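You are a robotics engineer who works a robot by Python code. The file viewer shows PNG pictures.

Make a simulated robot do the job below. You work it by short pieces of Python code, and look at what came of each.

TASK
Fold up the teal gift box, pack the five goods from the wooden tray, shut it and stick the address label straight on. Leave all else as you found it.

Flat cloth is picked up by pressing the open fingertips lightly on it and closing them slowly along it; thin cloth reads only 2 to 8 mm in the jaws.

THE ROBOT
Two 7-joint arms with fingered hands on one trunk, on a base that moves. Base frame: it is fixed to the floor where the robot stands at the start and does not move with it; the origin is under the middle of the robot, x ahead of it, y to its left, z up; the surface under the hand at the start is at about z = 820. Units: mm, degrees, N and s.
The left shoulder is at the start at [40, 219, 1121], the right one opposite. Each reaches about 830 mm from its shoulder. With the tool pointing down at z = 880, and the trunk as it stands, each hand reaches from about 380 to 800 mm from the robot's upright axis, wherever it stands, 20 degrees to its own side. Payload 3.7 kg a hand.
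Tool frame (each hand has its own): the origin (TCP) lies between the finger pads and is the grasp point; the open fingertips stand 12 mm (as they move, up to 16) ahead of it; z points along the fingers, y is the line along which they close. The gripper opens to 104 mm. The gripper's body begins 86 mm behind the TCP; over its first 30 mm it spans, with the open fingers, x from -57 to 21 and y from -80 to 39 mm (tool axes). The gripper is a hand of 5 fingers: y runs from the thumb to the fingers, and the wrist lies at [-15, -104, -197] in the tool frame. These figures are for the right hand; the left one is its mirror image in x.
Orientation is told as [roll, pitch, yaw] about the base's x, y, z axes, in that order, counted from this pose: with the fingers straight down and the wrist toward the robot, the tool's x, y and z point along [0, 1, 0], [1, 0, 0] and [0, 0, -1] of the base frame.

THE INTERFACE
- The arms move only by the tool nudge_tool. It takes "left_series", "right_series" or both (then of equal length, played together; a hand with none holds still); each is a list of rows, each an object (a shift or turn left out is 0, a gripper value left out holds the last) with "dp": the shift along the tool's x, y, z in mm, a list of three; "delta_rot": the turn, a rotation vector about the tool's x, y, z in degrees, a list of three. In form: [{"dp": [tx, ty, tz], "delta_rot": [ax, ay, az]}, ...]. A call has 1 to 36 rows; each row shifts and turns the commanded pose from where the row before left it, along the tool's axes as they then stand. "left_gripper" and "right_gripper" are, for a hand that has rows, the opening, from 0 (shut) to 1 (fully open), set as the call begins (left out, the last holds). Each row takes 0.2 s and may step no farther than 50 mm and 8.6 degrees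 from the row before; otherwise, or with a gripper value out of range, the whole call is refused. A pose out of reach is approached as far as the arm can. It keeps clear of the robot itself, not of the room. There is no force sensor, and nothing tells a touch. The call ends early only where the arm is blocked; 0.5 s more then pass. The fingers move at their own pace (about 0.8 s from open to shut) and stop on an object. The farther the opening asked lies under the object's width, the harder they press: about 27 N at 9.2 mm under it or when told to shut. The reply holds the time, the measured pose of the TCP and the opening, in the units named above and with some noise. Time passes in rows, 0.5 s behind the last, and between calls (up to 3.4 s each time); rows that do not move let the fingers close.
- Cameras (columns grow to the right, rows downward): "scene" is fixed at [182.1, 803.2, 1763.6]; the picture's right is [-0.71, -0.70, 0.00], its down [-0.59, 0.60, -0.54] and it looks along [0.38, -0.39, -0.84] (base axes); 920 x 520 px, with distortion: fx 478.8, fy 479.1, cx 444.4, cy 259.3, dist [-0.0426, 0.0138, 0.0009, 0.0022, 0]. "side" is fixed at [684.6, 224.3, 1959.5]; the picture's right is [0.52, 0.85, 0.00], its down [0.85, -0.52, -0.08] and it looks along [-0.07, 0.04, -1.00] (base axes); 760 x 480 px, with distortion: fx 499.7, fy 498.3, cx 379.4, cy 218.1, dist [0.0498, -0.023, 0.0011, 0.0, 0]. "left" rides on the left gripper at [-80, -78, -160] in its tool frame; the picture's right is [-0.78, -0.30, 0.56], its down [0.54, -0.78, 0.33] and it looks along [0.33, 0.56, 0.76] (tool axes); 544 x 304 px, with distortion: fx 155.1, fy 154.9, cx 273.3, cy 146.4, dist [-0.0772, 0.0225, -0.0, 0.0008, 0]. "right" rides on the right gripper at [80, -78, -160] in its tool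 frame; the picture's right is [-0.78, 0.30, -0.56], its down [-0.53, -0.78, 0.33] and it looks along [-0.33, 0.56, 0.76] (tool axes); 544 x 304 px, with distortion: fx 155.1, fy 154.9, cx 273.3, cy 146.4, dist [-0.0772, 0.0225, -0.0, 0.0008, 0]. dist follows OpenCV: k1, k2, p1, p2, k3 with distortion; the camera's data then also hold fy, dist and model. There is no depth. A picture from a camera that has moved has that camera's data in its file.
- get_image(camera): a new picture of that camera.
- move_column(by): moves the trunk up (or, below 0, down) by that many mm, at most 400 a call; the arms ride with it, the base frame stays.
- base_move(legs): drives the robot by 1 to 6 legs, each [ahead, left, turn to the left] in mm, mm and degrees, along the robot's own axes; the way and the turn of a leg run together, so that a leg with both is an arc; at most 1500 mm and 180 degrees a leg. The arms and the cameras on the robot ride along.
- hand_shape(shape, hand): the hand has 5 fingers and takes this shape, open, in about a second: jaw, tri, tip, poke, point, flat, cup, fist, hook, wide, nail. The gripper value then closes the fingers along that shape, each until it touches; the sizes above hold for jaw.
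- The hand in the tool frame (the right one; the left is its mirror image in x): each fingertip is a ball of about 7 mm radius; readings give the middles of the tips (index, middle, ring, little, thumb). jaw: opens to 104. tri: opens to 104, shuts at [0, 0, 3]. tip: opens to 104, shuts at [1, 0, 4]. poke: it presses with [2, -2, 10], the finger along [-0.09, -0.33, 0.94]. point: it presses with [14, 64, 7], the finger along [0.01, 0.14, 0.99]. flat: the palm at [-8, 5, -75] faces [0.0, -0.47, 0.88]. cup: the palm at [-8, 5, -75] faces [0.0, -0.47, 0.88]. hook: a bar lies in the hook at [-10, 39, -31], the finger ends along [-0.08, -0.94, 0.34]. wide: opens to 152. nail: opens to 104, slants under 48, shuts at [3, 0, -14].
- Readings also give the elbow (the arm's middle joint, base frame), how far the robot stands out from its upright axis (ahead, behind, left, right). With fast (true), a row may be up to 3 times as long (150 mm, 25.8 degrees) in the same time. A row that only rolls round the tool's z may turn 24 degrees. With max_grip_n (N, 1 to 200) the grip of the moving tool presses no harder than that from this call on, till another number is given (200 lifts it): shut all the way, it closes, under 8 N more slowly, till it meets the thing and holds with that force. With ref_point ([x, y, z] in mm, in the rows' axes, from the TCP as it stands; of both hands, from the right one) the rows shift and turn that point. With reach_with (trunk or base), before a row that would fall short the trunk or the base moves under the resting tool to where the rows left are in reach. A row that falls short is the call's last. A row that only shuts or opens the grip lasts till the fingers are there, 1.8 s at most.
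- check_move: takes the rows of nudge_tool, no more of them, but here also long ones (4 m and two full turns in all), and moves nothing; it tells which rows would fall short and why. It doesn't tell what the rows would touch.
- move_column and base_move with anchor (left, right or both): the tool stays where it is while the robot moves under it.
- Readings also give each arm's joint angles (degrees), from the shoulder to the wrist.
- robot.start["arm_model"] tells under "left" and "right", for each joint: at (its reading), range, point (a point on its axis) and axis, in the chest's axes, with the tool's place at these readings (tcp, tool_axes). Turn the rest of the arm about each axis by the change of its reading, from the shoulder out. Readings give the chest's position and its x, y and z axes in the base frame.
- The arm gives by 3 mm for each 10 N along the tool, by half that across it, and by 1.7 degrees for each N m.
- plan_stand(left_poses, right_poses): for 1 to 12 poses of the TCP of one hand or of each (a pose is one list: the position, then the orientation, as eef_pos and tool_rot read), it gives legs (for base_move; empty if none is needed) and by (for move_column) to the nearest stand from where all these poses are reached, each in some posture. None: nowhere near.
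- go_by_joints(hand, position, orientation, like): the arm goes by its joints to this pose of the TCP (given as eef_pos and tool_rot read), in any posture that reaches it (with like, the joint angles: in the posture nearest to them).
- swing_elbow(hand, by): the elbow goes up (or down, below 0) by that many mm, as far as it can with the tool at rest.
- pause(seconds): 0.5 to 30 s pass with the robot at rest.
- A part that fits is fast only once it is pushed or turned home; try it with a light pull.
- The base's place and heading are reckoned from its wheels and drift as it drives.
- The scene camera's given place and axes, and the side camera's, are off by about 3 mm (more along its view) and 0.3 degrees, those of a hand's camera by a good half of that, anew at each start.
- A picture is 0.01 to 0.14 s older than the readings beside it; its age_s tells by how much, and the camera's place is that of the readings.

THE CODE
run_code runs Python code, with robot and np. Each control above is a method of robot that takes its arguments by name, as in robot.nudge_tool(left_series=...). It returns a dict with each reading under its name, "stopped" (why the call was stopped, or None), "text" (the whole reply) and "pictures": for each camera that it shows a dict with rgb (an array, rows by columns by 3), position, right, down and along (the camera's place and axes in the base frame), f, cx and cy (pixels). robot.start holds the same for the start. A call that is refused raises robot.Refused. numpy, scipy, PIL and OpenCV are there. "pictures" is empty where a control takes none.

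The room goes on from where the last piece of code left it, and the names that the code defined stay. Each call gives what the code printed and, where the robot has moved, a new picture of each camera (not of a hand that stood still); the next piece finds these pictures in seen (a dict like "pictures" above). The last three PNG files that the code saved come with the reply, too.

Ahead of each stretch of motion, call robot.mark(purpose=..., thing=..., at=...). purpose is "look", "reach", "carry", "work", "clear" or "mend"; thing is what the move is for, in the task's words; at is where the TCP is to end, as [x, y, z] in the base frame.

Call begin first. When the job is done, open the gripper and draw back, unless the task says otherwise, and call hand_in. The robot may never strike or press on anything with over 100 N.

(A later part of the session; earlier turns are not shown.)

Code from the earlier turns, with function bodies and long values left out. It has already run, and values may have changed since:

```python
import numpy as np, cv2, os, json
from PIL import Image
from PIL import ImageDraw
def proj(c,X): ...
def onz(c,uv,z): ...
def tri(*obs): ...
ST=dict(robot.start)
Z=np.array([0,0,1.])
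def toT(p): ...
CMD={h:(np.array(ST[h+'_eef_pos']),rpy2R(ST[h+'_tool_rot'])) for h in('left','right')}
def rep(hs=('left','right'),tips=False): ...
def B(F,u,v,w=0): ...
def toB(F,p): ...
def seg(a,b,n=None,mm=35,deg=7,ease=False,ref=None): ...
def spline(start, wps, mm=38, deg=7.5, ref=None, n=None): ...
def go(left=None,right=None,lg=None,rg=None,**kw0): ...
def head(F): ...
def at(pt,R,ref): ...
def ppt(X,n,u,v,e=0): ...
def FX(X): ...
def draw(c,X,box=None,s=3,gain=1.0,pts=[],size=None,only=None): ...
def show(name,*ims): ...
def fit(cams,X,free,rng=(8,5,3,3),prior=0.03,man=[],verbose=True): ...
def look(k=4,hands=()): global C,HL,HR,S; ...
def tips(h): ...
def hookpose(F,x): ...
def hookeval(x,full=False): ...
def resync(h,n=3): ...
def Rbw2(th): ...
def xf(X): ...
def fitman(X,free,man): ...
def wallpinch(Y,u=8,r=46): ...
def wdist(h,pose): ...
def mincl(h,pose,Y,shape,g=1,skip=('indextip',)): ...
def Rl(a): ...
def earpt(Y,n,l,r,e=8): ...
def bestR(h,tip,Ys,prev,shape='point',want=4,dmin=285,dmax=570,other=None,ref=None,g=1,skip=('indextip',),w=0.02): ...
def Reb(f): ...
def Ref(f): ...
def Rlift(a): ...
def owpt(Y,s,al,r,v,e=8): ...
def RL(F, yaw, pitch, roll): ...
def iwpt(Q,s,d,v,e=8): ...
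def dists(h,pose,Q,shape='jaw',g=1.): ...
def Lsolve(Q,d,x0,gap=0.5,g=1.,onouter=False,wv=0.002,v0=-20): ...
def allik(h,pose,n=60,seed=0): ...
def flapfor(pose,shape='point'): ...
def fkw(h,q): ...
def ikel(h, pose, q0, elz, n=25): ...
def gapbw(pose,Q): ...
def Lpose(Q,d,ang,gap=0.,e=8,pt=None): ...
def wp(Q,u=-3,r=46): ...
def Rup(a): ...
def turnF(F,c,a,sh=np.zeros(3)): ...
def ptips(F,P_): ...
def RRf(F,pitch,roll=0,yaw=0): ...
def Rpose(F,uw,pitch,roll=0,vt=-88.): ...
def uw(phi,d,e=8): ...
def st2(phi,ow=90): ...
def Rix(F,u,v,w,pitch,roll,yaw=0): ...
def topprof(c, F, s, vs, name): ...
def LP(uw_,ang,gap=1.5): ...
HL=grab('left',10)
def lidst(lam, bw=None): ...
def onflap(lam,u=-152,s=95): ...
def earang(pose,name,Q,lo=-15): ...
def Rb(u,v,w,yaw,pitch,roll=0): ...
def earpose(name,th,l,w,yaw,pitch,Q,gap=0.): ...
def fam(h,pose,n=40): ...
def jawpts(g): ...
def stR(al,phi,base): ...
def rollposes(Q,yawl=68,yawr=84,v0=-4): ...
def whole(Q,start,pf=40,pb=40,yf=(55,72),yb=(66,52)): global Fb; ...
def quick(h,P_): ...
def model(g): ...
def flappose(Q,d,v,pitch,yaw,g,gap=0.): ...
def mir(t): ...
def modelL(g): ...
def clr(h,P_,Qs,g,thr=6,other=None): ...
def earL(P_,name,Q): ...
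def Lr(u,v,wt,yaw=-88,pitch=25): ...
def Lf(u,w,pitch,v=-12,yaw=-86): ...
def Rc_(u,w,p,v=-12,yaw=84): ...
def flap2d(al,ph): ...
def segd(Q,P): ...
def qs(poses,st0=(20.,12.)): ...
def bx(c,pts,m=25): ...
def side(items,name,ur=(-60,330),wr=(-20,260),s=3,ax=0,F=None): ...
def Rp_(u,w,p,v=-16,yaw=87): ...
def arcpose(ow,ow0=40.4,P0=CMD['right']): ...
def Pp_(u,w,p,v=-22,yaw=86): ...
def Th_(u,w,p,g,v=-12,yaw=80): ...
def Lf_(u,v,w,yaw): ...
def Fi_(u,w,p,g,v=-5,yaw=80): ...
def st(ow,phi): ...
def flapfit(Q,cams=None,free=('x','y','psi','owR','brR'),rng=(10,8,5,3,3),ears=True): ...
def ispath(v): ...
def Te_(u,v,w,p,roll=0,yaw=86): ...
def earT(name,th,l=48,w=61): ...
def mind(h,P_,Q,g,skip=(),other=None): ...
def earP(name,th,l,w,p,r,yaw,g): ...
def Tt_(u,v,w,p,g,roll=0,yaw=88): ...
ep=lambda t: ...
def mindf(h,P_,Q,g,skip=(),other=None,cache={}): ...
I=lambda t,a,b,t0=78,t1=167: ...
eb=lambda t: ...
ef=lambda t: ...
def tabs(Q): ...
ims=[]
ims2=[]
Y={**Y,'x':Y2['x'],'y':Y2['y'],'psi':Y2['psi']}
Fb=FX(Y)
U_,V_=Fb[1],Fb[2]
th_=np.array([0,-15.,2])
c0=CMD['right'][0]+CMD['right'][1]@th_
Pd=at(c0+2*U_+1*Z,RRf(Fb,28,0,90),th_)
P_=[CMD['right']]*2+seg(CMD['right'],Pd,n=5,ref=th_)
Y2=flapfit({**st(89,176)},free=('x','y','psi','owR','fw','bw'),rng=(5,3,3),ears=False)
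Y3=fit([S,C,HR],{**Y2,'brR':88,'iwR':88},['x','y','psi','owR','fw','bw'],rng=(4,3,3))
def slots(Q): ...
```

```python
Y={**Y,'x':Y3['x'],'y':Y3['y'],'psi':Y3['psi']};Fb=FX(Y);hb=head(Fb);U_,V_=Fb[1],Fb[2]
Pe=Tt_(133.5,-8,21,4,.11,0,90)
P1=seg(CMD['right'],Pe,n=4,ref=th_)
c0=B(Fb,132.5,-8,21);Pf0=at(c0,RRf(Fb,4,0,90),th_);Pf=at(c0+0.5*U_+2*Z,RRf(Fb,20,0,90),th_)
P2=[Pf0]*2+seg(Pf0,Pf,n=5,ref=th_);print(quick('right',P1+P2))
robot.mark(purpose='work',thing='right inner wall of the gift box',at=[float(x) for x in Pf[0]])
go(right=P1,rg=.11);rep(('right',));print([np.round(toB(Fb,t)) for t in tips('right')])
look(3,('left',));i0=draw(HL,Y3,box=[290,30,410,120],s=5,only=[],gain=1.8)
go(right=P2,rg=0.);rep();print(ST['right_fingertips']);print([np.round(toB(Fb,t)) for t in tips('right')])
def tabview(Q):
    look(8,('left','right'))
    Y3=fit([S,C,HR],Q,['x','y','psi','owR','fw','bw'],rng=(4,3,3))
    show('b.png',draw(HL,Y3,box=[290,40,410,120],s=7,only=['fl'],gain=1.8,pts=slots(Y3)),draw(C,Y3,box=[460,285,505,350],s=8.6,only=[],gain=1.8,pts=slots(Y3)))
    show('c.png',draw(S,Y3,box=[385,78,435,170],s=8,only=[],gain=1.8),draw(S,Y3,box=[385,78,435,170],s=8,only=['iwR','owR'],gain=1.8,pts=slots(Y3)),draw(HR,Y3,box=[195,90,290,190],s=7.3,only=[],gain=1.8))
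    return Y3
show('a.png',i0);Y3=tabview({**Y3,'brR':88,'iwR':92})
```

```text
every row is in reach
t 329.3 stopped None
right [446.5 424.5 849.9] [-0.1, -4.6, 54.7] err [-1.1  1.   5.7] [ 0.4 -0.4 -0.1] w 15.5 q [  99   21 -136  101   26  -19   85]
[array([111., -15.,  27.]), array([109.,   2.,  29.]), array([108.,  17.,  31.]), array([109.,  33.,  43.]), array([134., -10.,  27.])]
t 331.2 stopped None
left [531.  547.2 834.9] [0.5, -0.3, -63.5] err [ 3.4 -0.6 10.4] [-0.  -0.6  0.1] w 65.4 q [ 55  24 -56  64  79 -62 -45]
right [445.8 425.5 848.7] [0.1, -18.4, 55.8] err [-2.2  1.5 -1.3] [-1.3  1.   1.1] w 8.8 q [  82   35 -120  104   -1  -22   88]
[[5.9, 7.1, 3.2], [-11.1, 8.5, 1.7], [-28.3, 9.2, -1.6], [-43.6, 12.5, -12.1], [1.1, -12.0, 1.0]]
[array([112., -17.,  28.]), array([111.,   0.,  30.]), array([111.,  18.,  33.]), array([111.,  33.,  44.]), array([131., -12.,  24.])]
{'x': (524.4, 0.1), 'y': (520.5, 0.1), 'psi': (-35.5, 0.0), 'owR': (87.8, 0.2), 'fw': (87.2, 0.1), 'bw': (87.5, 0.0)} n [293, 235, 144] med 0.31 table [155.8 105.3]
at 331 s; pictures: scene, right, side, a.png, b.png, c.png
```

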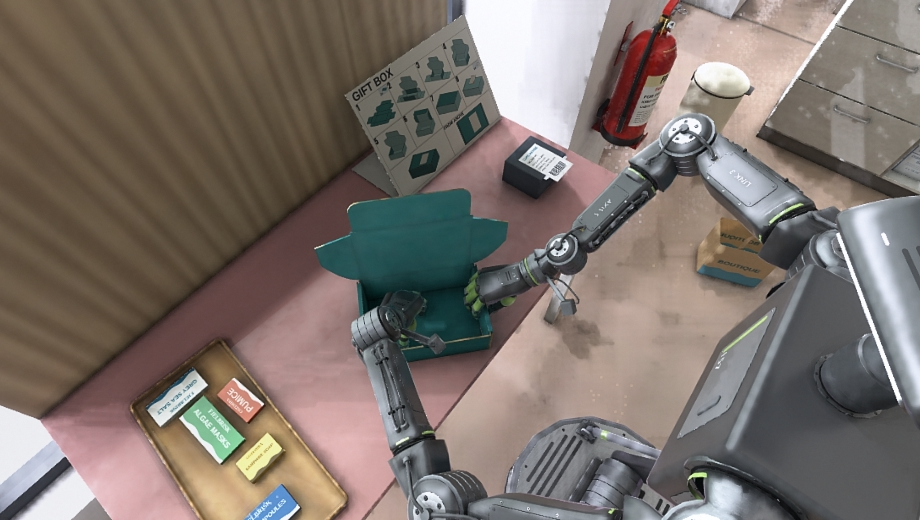

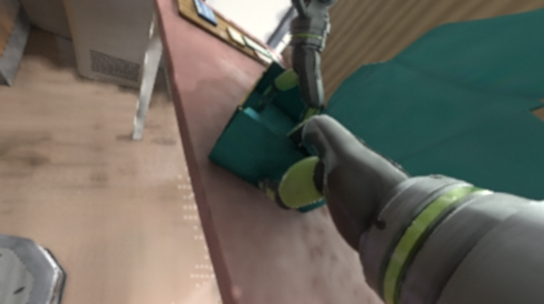

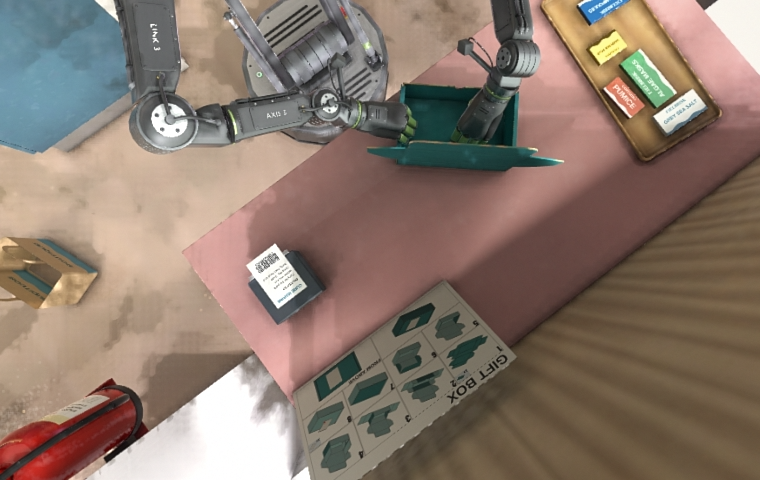

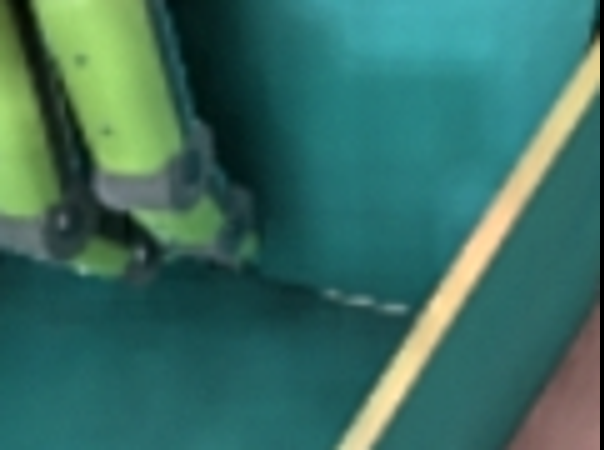

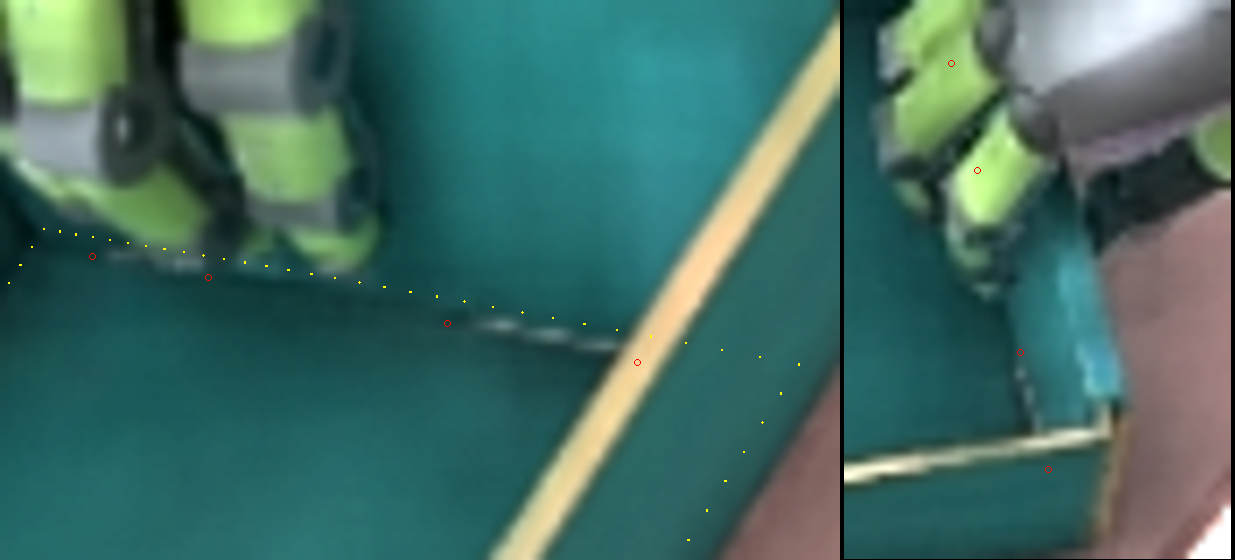

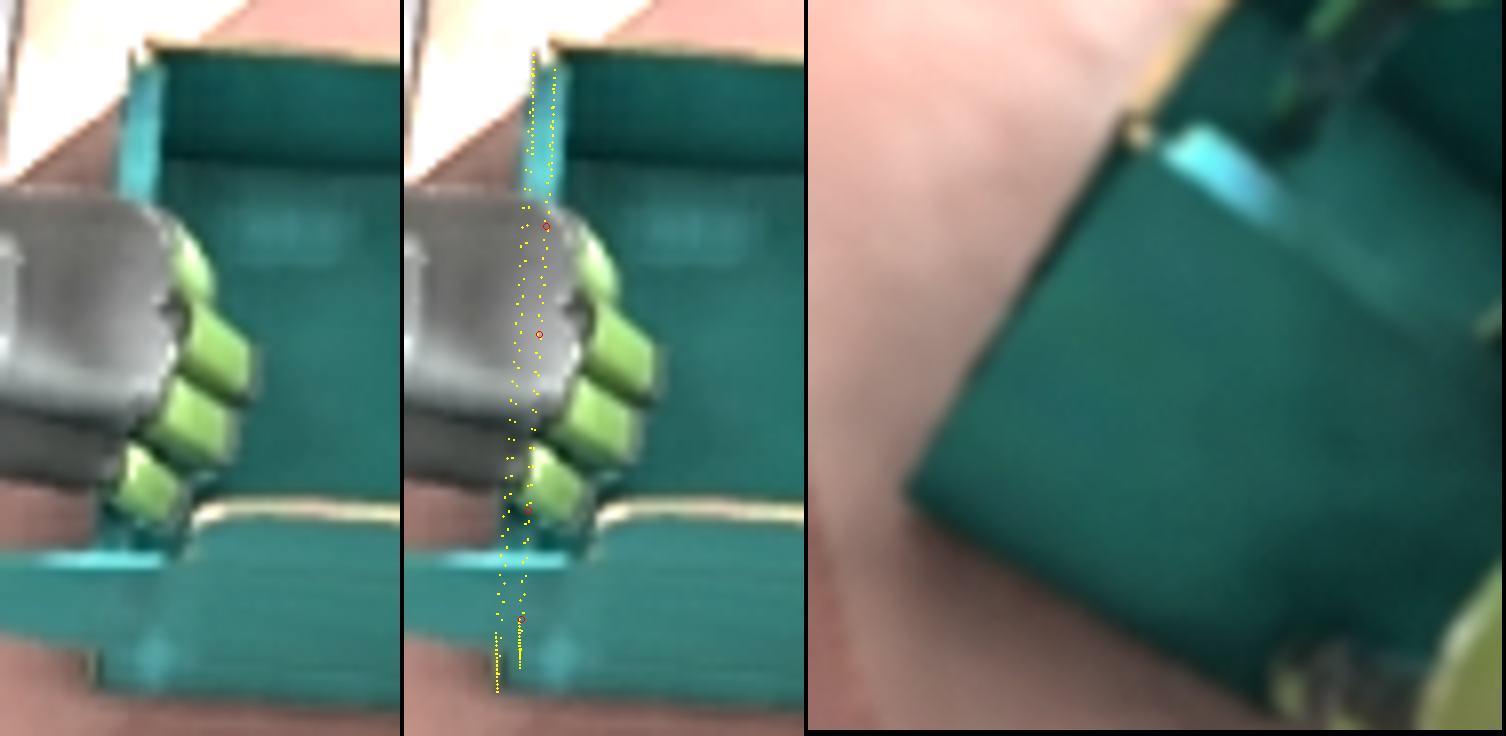

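```python
Y={**Y,'x':Y3['x'],'y':Y3['y'],'psi':Y3['psi'],'owR':89,'brR':85,'iwR':96};Fb=FX(Y);hb=head(Fb);U_,V_=Fb[1],Fb[2]
th2=np.array([0,-12.,1]);c0=CMD['right'][0]+CMD['right'][1]@th2;print(toB(Fb,c0))
Pg=at(c0-3*Z-0.5*U_,RRf(Fb,5,0,90),th2)
P_=seg(CMD['right'],Pg,n=4,ref=th2);print(quick('right',P_))
robot.mark(purpose='work',thing='right inner wall of the gift box',at=[float(x) for x in Pg[0]])
go(right=P_);rep();print(ST['right_fingertips']);print([np.round(toB(Fb,t)) for t in tips('right')])
Y3=tabview(Y)
```

```text
[133.82843962  -6.22669795  24.96575305]
every row is in reach
t 332.4 stopped None
left [530.7 547.  834.2] [0.4, -0.6, -63.6] err [ 3.1 -0.8  9.7] [-0.4 -0.6  0. ] w 63.0 q [ 55  23 -56  64  79 -62 -46]
right [446.7 426.5 848.1] [0.0, -5.5, 54.5] err [-2.1  1.3  4.1] [ 0.4 -0.3 -0. ] w 9.0 q [  98   22 -136  101   23  -19   86]
[[5.2, 5.4, 2.5], [-9.7, 6.7, 1.3], [-26.9, 8.5, -1.0], [-42.3, 8.9, -12.7], [1.2, -11.3, 1.7]]
[array([116., -14.,  26.]), array([115.,   1.,  27.]), array([113.,  18.,  30.]), array([114.,  34.,  42.]), array([133., -10.,  25.])]
{'x': (524.4, 0.1), 'y': (520.4, 0.1), 'psi': (-35.4, 0.0), 'owR': (88.1, 0.2), 'fw': (87.3, 0.1), 'bw': (87.5, 0.0)} n [309, 234, 139] med 0.34 table [155.8 105.2]
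at 332 s; pictures: scene, right, side, b.png, c.png
```

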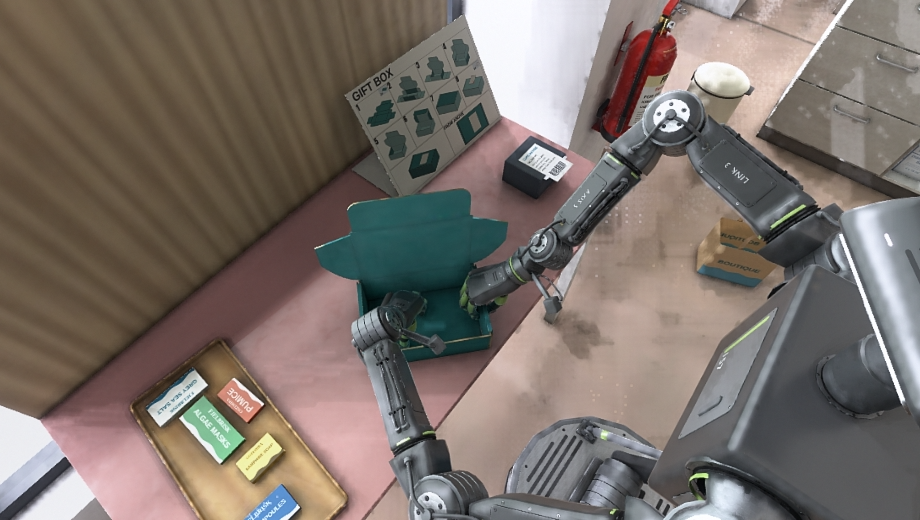

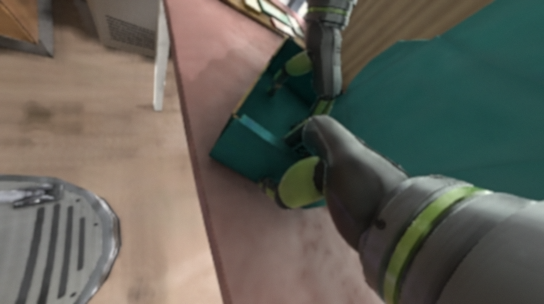

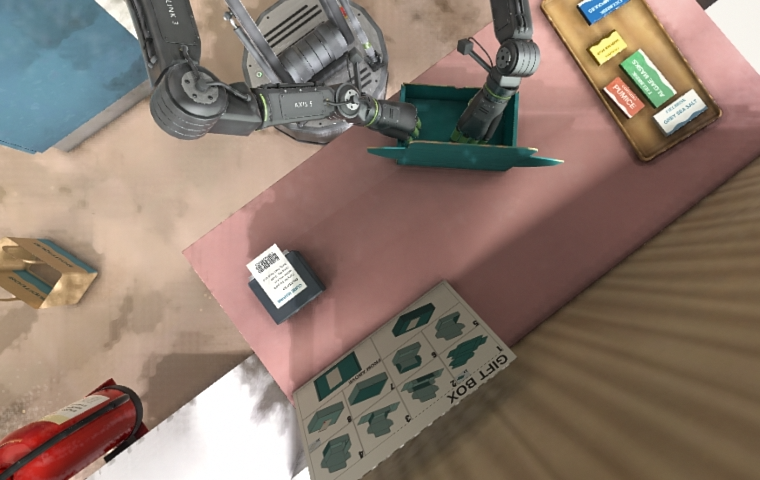

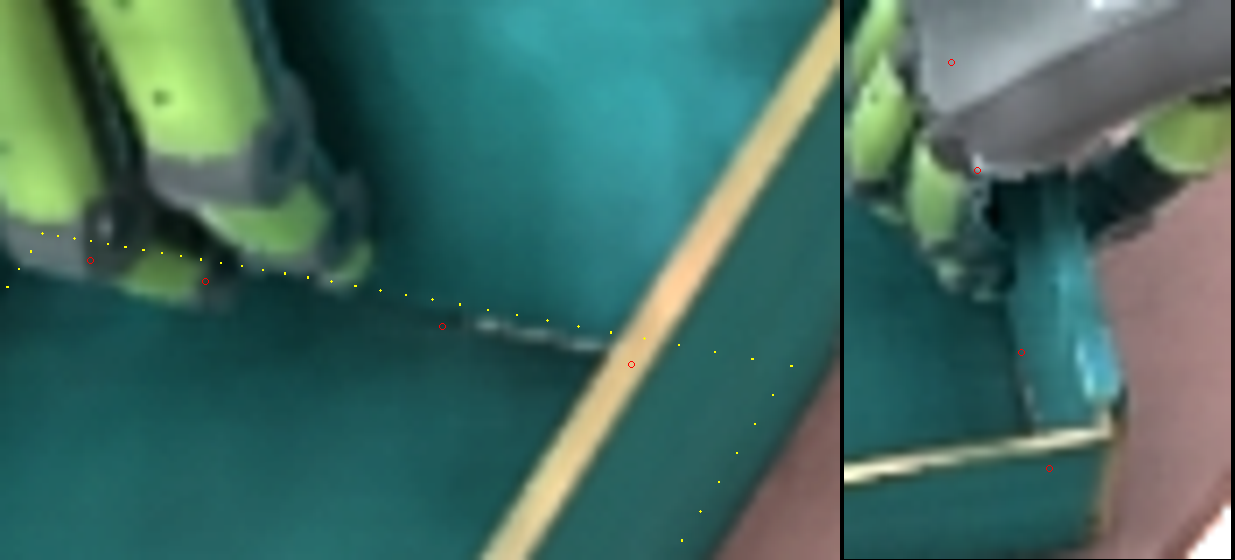

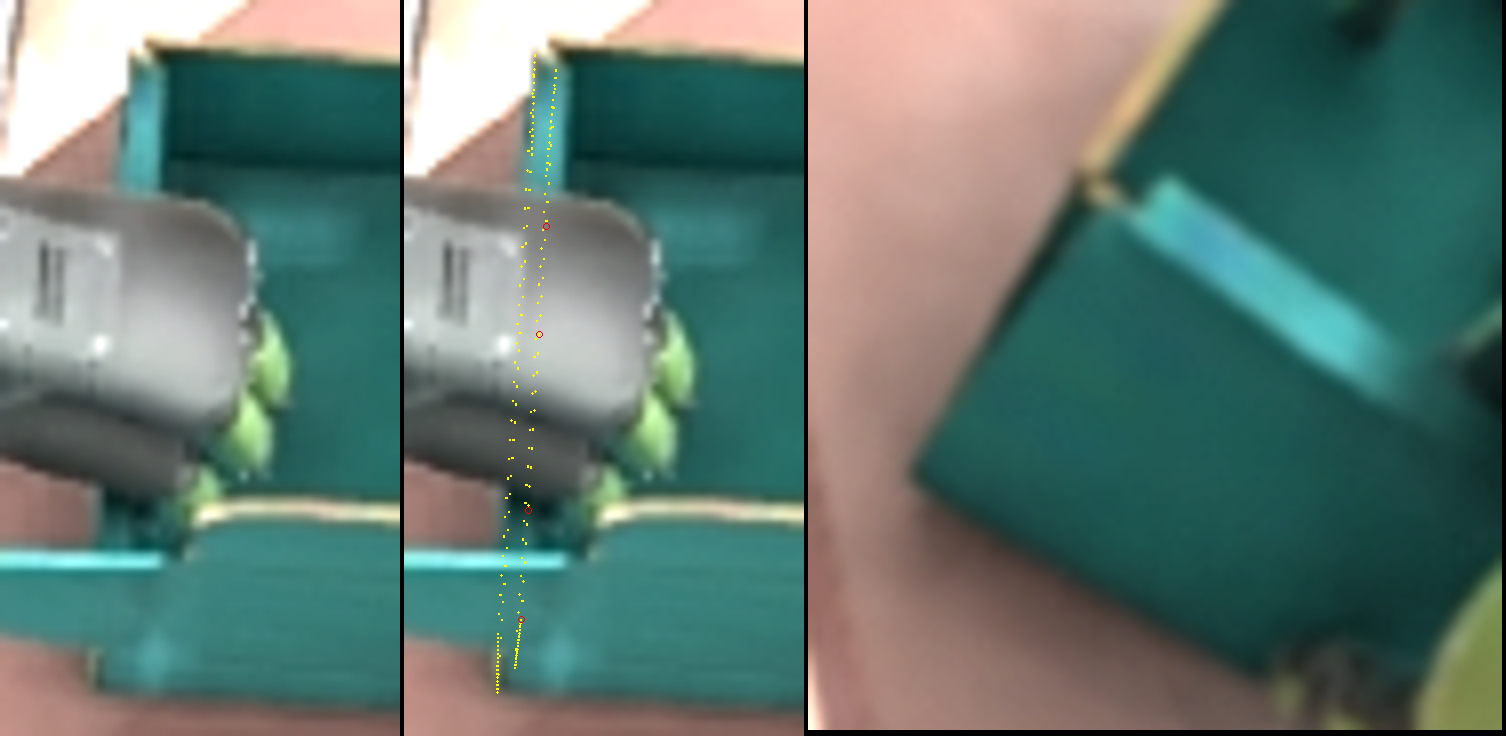

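```python
Y={**Y,'x':Y3['x'],'y':Y3['y'],'psi':Y3['psi'],'fw':Y3['fw'],'bw':Y3['bw']};Fb=FX(Y);hb=head(Fb);U_,V_=Fb[1],Fb[2]
gP=0.2
Pt=lambda w:Fi_(121.5,w,14,gP,v=-3,yaw=90)
P_=spline(CMD['right'],[(B(Fb,122.5,-7,34),RRf(Fb,6,0,90)),(B(Fb,123,-7,92),RRf(Fb,11,0,90)),Pt(100)],mm=25)
print(len(P_),quick('right',P_));print([round(mindf('right',p,Y,gP)[0]) for p in P_])
robot.mark(purpose='work',thing='top of the right side wall of the gift box',at=[float(x) for x in Pt(86)[0]])
go(right=[CMD['right']]+P_,rg=gP);rep();print([np.round(toB(Fb,t)) for t in tips('right')])
Y3=tabview(Y)
```

```text
4 every row is in reach
[5, 5, 6, 8]
t 334.7 stopped None
left [531.2 546.7 834.2] [0.4, -0.6, -63.6] err [ 3.6 -1.1  9.7] [-0.4 -0.6  0. ] w 63.8 q [ 55  23 -56  64  79 -62 -46]
right [436.6 411.3 918.3] [-0.1, -14.2, 54.7] err [-2.7  0.8 -1.1] [ 0.1 -0.2  0.1] w 21.6 q [ 102   35 -129  114   17  -23   85]
[array([123., -14.,  99.]), array([122.,   2.,  99.]), array([123.,  20., 103.]), array([123.,  34., 115.]), array([157.,  -8.,  90.])]
{'x': (524.5, 0.1), 'y': (520.5, 0.1), 'psi': (-35.6, 0.0), 'owR': (88.1, 0.2), 'fw': (87.3, 0.1), 'bw': (87.7, 0.0)} n [284, 233, 238] med 0.35 table [156.  105.3]
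at 335 s; pictures: scene, right, side, b.png, c.png
```

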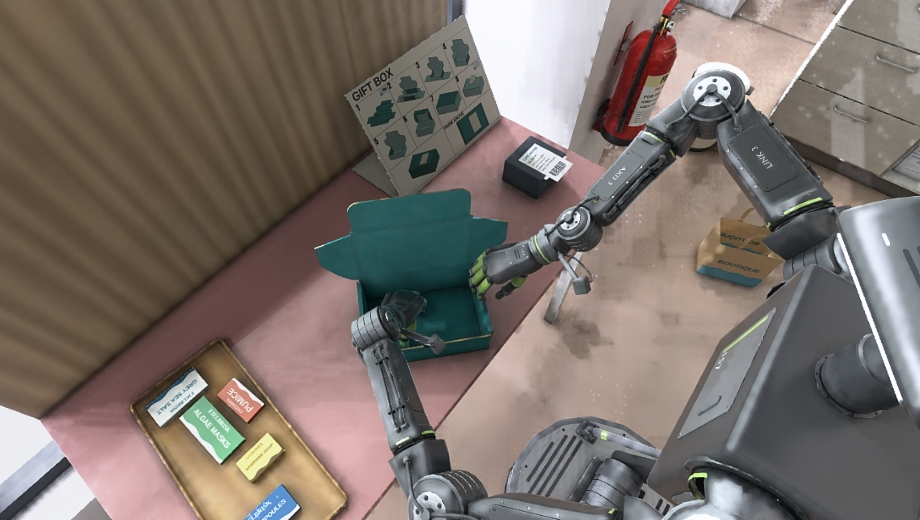

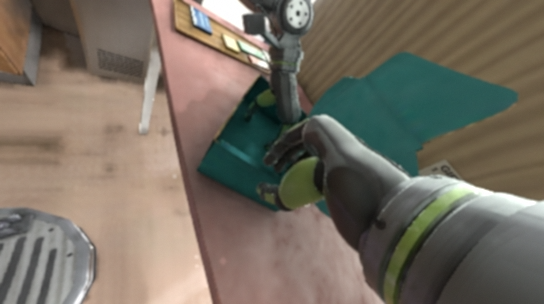

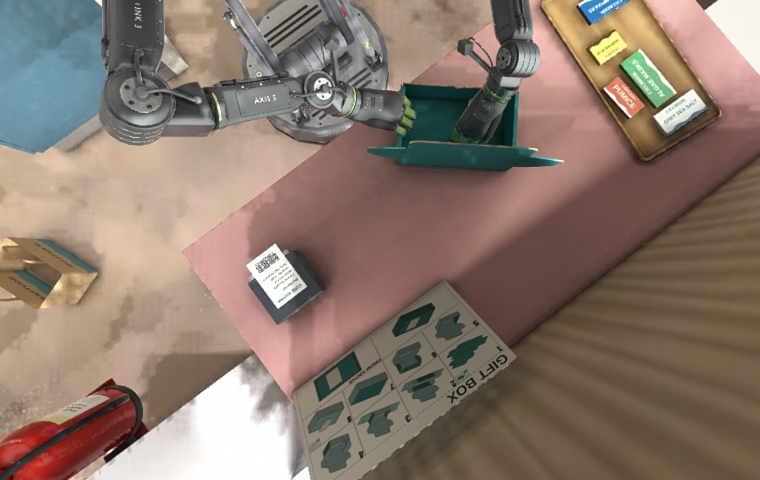

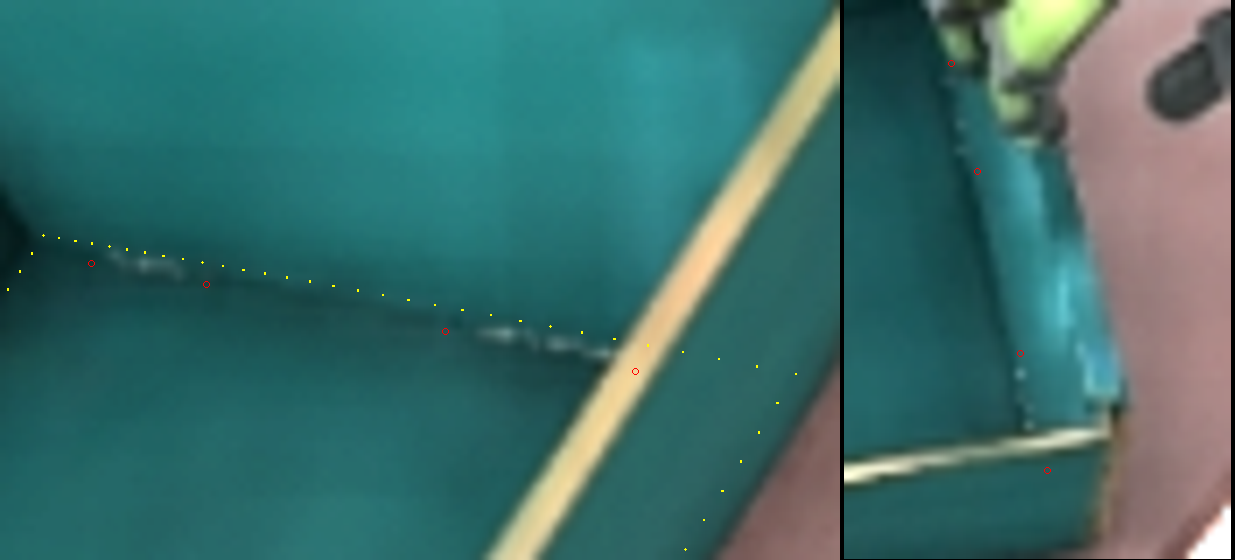

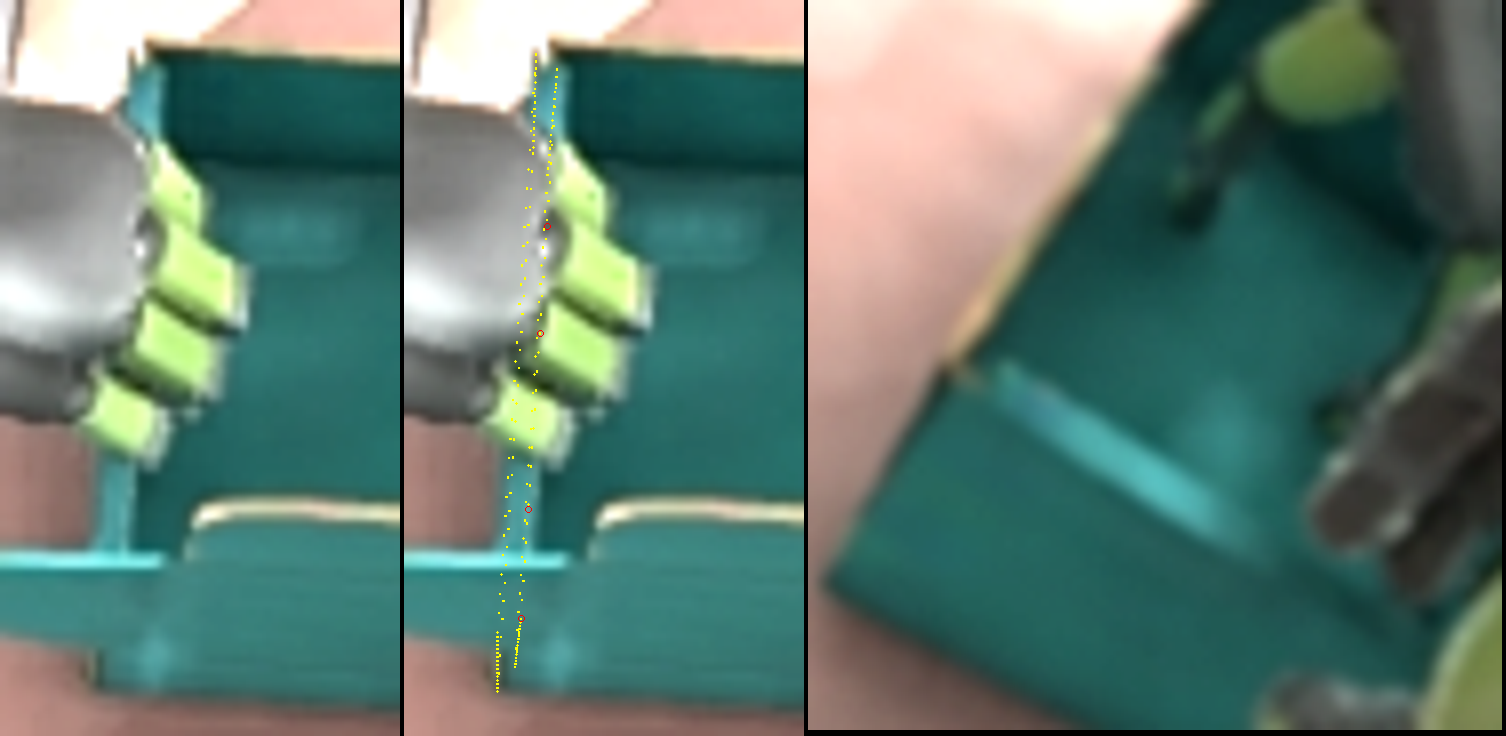

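```python
P0=CMD['right'];P_=[(P0[0]-d*Z-0.5*U_,P0[1]) for d in(6,11,15,15)]
go(right=P_);rep();print([np.round(toB(Fb,t),1) for t in tips('right')])
Y3=tabview(Y)
```

```text
t 336.0 stopped None
left [530.7 547.  834.3] [0.5, -0.2, -63.5] err [ 3.1 -0.8  9.8] [ 0.  -0.5  0.1] w 64.6 q [ 55  23 -56  63  79 -62 -46]
right [438.2 413.8 911. ] [-0.3, -14.8, 54.9] err [-1.4  2.9  6.6] [ 0.5 -0.7  0.2] w 21.9 q [  99   35 -128  113   15  -23   84]
[array([119.9, -14.5,  91.4]), array([120.2,   2.3,  92.3]), array([119.8,  20.3,  95.6]), array([120.2,  34. , 108. ]), array([153.6,  -8. ,  82.9])]
{'x': (524.6, 0.1), 'y': (520.6, 0.1), 'psi': (-35.5, 0.0), 'owR': (88.7, 0.2), 'fw': (87.0, 0.2), 'bw': (87.6, 0.0)} n [295, 242, 152] med 0.32 table [156.1 105.4]
at 336 s; pictures: scene, right, side, b.png, c.png
```

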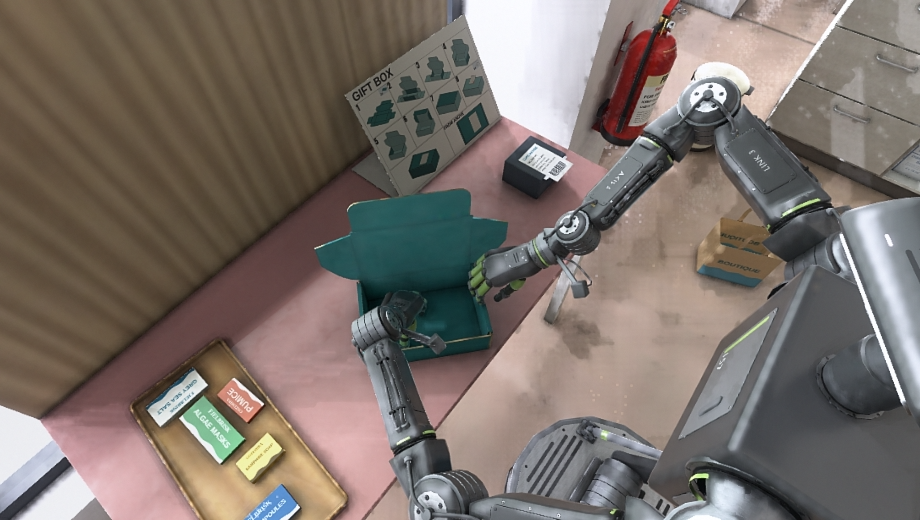

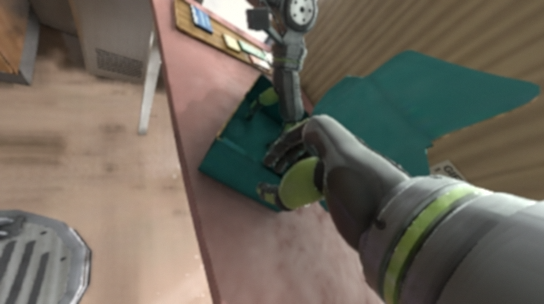

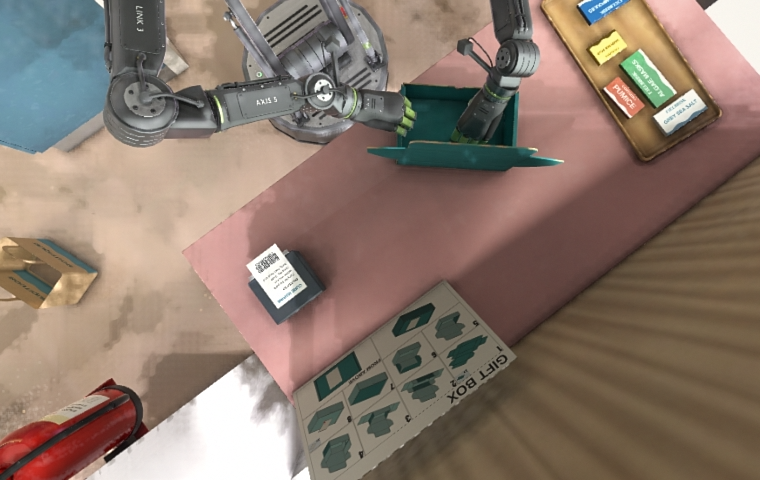

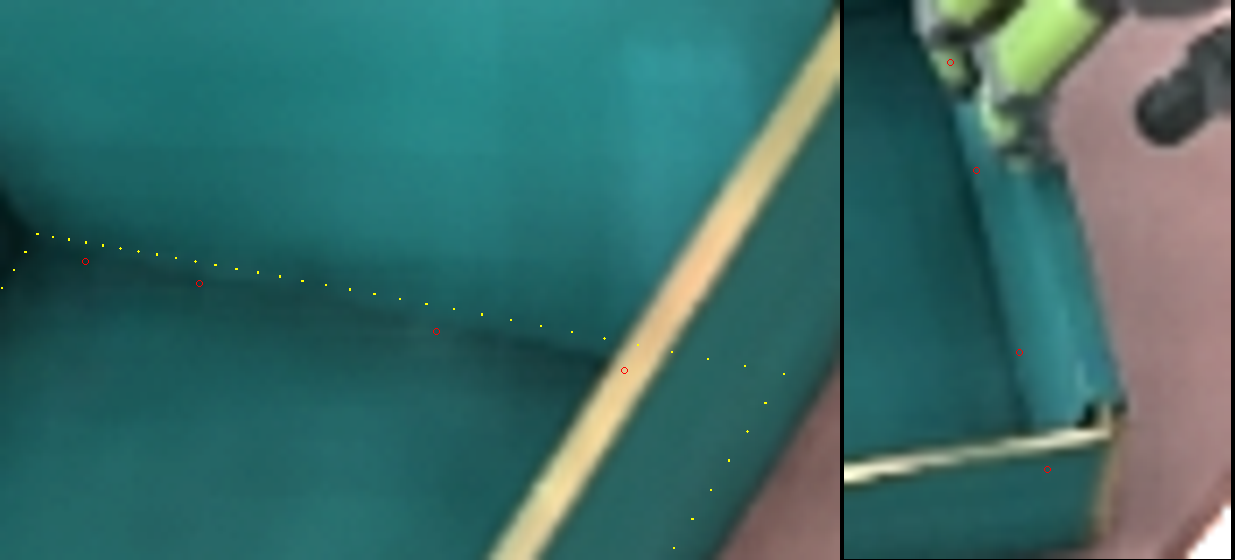

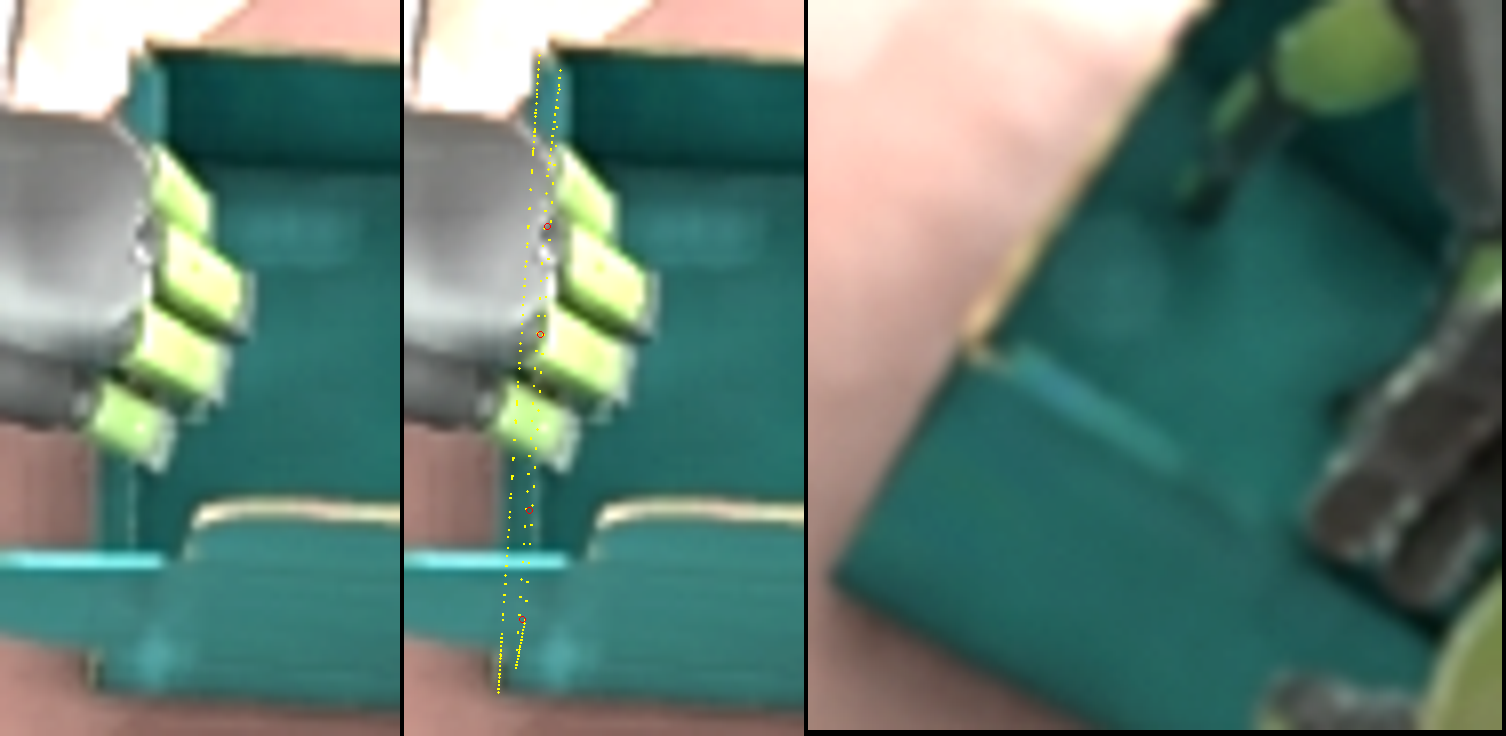

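```python
Y={**Y,'x':Y3['x'],'y':Y3['y'],'psi':Y3['psi'],'owR':89,'brR':90,'iwR':91,'feR':90,'beR':90,'fw':87.2,'bw':87.6};Fb=FX(Y);hb=head(Fb);U_,V_=Fb[1],Fb[2]
look(12)
def gridcrop(c,box,s,name,step=10,gain=1.0):
    x0,y0,x1,y1=box;im=Image.fromarray(np.clip(c['rgb'][y0:y1,x0:x1]*gain,0,255).astype(np.uint8)).resize((int((x1-x0)*s),int((y1-y0)*s)),Image.BICUBIC);d=ImageDraw.Draw(im)
    for x in range(-(-x0//step)*step,x1,step):d.line([((x-x0+.5)*s,0),((x-x0+.5)*s,6)],fill='red');d.text(((x-x0+.5)*s+2,6),str(x),fill='red')
    for y in range(-(-y0//step)*step,y1,step):d.line([(0,(y-y0+.5)*s),(6,(y-y0+.5)*s)],fill='red');d.text((8,(y-y0+.5)*s-5),str(y),fill='red')
    im.save(name)
gridcrop(S,[540,0,730,165],6,'a.png');gridcrop(C,[125,335,355,520],5.5,'b.png')
```

```text
at 336 s; pictures: a.png, b.png
```

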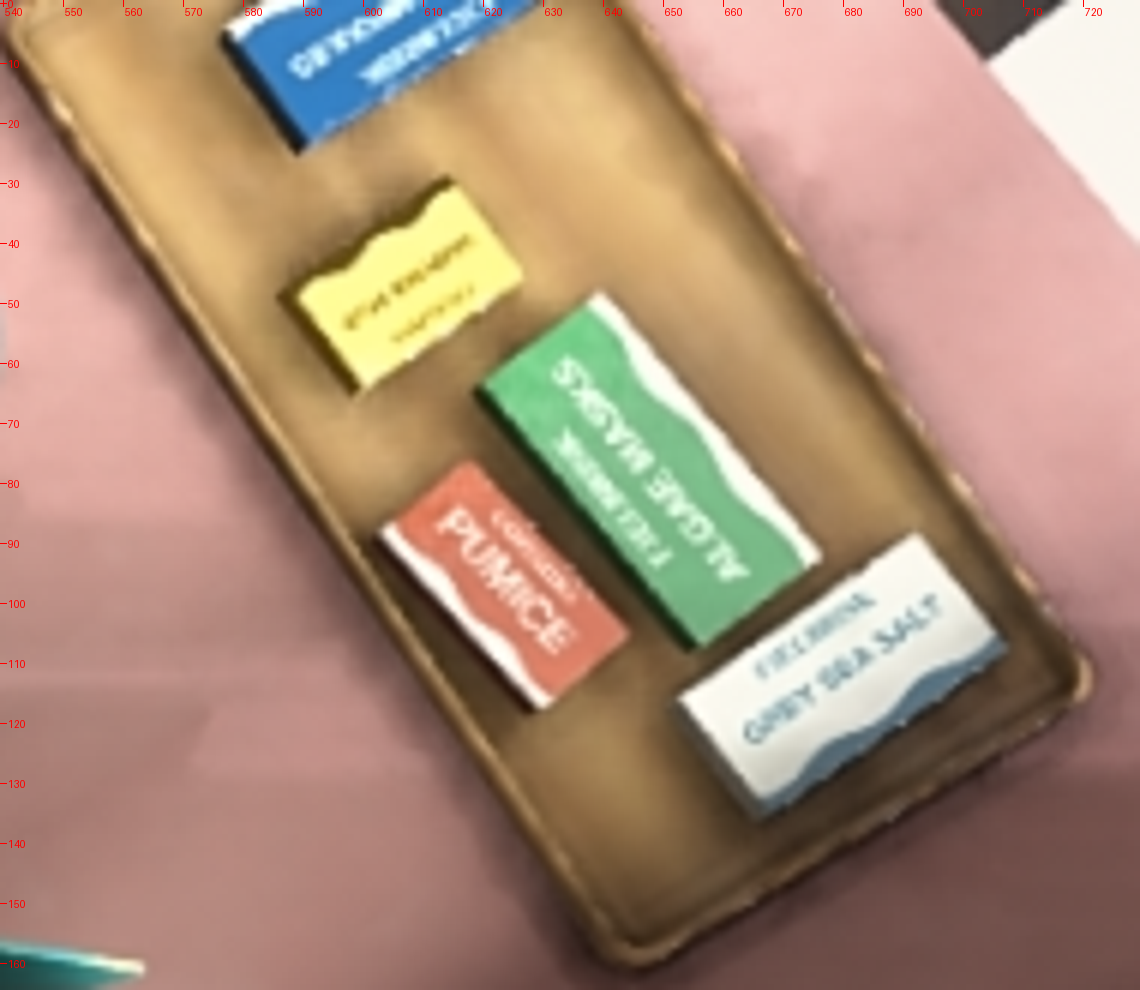

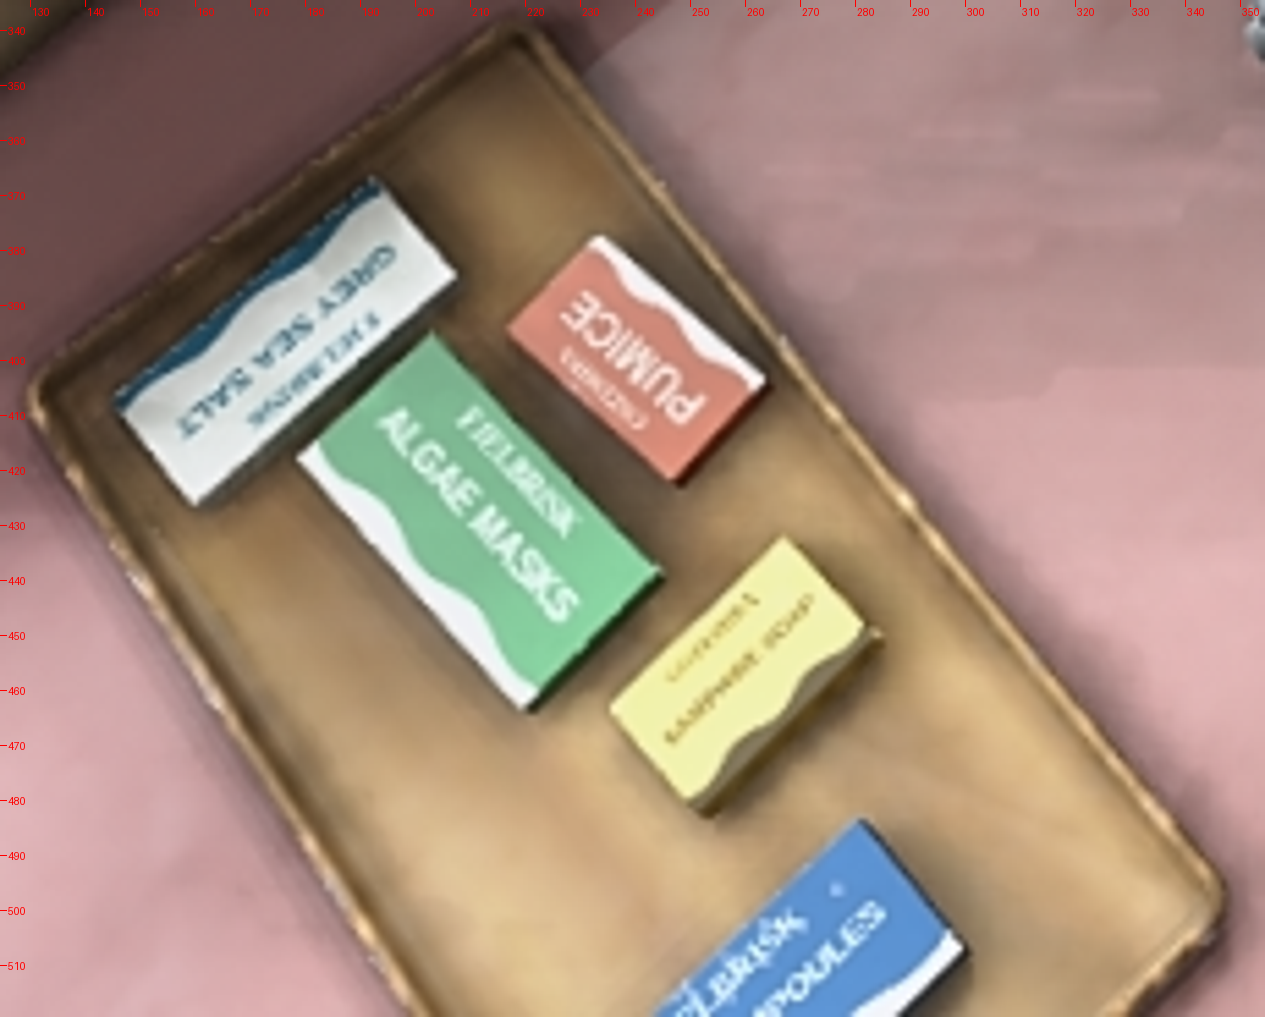

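```python
sS=lambda x,y:np.array([540+x/6-.5,y/6-.5]);sC=lambda x,y:np.array([125+x/5.5-.5,335+y/5.5-.5])
obs={'salt':[((678,697),(458,273)),((915,531),(195,506)),((1008,648),(112,401)),((772,815),(373,174))],
'algae':[((482,380),(660,571)),((601,290),(523,708)),((823,556),(296,458)),((704,646),(433,331))],
'pumice':[((381,529),(766,380)),((469,459),(675,481)),((630,635),(506,328)),((543,710),(598,234))],
'soap':[((287,288),(877,630)),((450,175),(701,806)),((526,279),(608,707)),((363,393),(784,535))],
'amp':[((227,32),(964,947)),((305,148),(859,819))]}
GD={}
for n,o in obs.items():
    P_=[];E=[]
    for a,b in o:
        X_,e=tri((S,sS(*a)),(C,sC(*b)));P_.append(X_);E.append(np.abs(e).max())
    P_=np.array(P_);GD[n]=P_;print(n,np.round(P_,1).tolist(),'err',E)
    if len(P_)==4:
        e1=(P_[1]-P_[0]+P_[2]-P_[3])/2;e2=(P_[3]-P_[0]+P_[2]-P_[1])/2
        print('   c',np.round(P_.mean(0),1),'table',np.round(toT(P_.mean(0)),1),'sides',np.round([np.linalg.norm(e1),np.linalg.norm(e2)],1),'dirs',np.round(np.degrees([np.arctan2(e1[1],e1[0]),np.arctan2(e2[1],e2[0])]),1))
for a,b in(((630,962),(518,25)),((1092,678),(30,398))):
    X_,e=tri((S,sS(*a)),(C,sC(*b)));print('rim',np.round(X_),np.round(toT(X_)),e)
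print('rim3',np.round(toT(onz(C,sC(1225,905),842))))
# bottom corners for height
for n,a,b in(('soap',(277,296),(884,643)),('amp',(219,40),(970,953)),('amp',(297,156),(866,822)),('algae',(472,389),(666,575))):
    X_,e=tri((S,sS(*a)),(C,sC(*b)));print('bottom',n,np.round(X_,1),e)
```

```text
Traceback (most recent call last):
  File "code182", line 11, in <module>
    X_,e=tri((S,sS(*a)),(C,sC(*b)));P_.append(X_);E.append(np.abs(e).max())
         ~~~^^^^^^^^^^^^^^^^^^^^^^^
  File "code2", line 22, in tri
    d=ray(c,uv);M=np.eye(3)-np.outer(d,d);A+=M;b+=M@c['position']
  File "code2", line 15, in ray
    p=cv2.undistortPointsIter(np.array([[uv]],float),K(c),np.array(c['dist'],float),None,None,(3,100,1e-9))[0,0]
                                                     ~^^^
TypeError: 'list' object is not callable
at 336 s; pictures: none, as the robot has not moved
```

```python
def Kmat(c): return np.array([[c['f'],0,c['cx']],[0,c.get('fy',c['f']),c['cy']],[0,0,1.]])
def ray(c,uv):
    p=cv2.undistortPointsIter(np.array([[uv]],float),Kmat(c),np.array(c['dist'],float),None,None,(3,100,1e-9))[0,0]
    d=p[0]*np.array(c['right'])+p[1]*np.array(c['down'])+np.array(c['along']);return d/np.linalg.norm(d)
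print(proj(S,onz(S,[600,50],850)))
GD={}
for n,o in obs.items():
    P_=[];E=[]
    for a,b in o:
        X_,e=tri((S,sS(*a)),(C,sC(*b)));P_.append(X_);E.append(float(np.abs(e).max()))
    P_=np.array(P_);GD[n]=P_;print(n,np.round(P_,1).tolist(),'err',E)
    if len(P_)==4:
        e1=(P_[1]-P_[0]+P_[2]-P_[3])/2;e2=(P_[3]-P_[0]+P_[2]-P_[1])/2
        print('   c',np.round(P_.mean(0),1),'table',np.round(toT(P_.mean(0)),1),'sides',np.round([np.linalg.norm(e1),np.linalg.norm(e2)],1),'dirs',np.round(np.degrees([np.arctan2(e1[1],e1[0]),np.arctan2(e2[1],e2[0])]),1))
for a,b in(((630,962),(518,25)),((1092,678),(30,398))):
    X_,e=tri((S,sS(*a)),(C,sC(*b)));print('rim',np.round(X_),np.round(toT(X_)),e)
print('rim3',np.round(toT(onz(C,sC(1225,905),842))))
for n,a,b in(('soap',(277,296),(884,643)),('amp',(219,40),(970,953)),('amp',(297,156),(866,822)),('algae',(472,389),(666,575))):
    X_,e=tri((S,sS(*a)),(C,sC(*b)));print('bottom',n,np.round(X_,1),e)
```

```text
[600.00178383  49.99681134]
salt [[730.4, 921.6, 837.3], [723.6, 1031.8, 836.5], [779.1, 1035.7, 835.9], [786.0, 924.6, 838.5]] err [0.1, 0.1, 0.1, 0.0]
   c [754.8 978.4 837.1] table [431.3 537.6  17.1] sides [110.9  55.7] dirs [93.5  3.6]
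algae [[588.9, 927.4, 837.5], [583.5, 984.6, 837.7], [713.6, 998.1, 835.9], [718.7, 939.9, 837.3]] err [0.2, 0.0, 0.0, 0.3]
   c [651.2 962.5 837.1] table [326.6 532.2  17.1] sides [ 58.  130.6] dirs [95.2  5.7]
pumice [[617.5, 863.7, 837.7], [611.8, 907.1, 836.0], [700.9, 920.2, 836.3], [707.9, 877.4, 835.3]] err [0.1, 0.3, 0.1, 0.0]
   c [659.5 892.1 836.3] table [327.8 461.3  16.3] sides [43.5 90.8] dirs [98.4  8.5]
soap [[519.9, 885.5, 837.5], [515.4, 959.3, 840.1], [564.6, 964.6, 835.5], [569.5, 889.9, 833.7]] err [0.0, 0.5, 0.1, 0.3]
   c [542.4 924.8 836.7] table [214.6 505.7  16.7] sides [74.4 49.8] dirs [93.6  5.6]
amp [[422.1, 923.5, 833.8], [476.8, 924.7, 832.8]] err [0.1, 0.3]
rim [806. 855. 829.] [470. 409.   9.] [array([-0., -0.]), array([0., 0.])]
rim [ 805. 1058.  831.] [490. 612.  11.] [array([-0.5,  0. ]), array([-0.5, -0. ])]
rim3 [ 37. 455.  22.]
bottom soap [518.9 887.2 826.2] [array([0., 0.]), array([0.1, 0. ])]
bottom amp [421.4 924.1 825.9] [array([-0., -0.]), array([-0.1,  0. ])]
bottom amp [476.6 924.5 826.2] [array([0.2, 0. ]), array([0.3, 0. ])]
bottom algae [589.4 927.4 829.8] [array([ 0., -0.]), array([0., 0.])]
at 336 s; pictures: none, as the robot has not moved
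```

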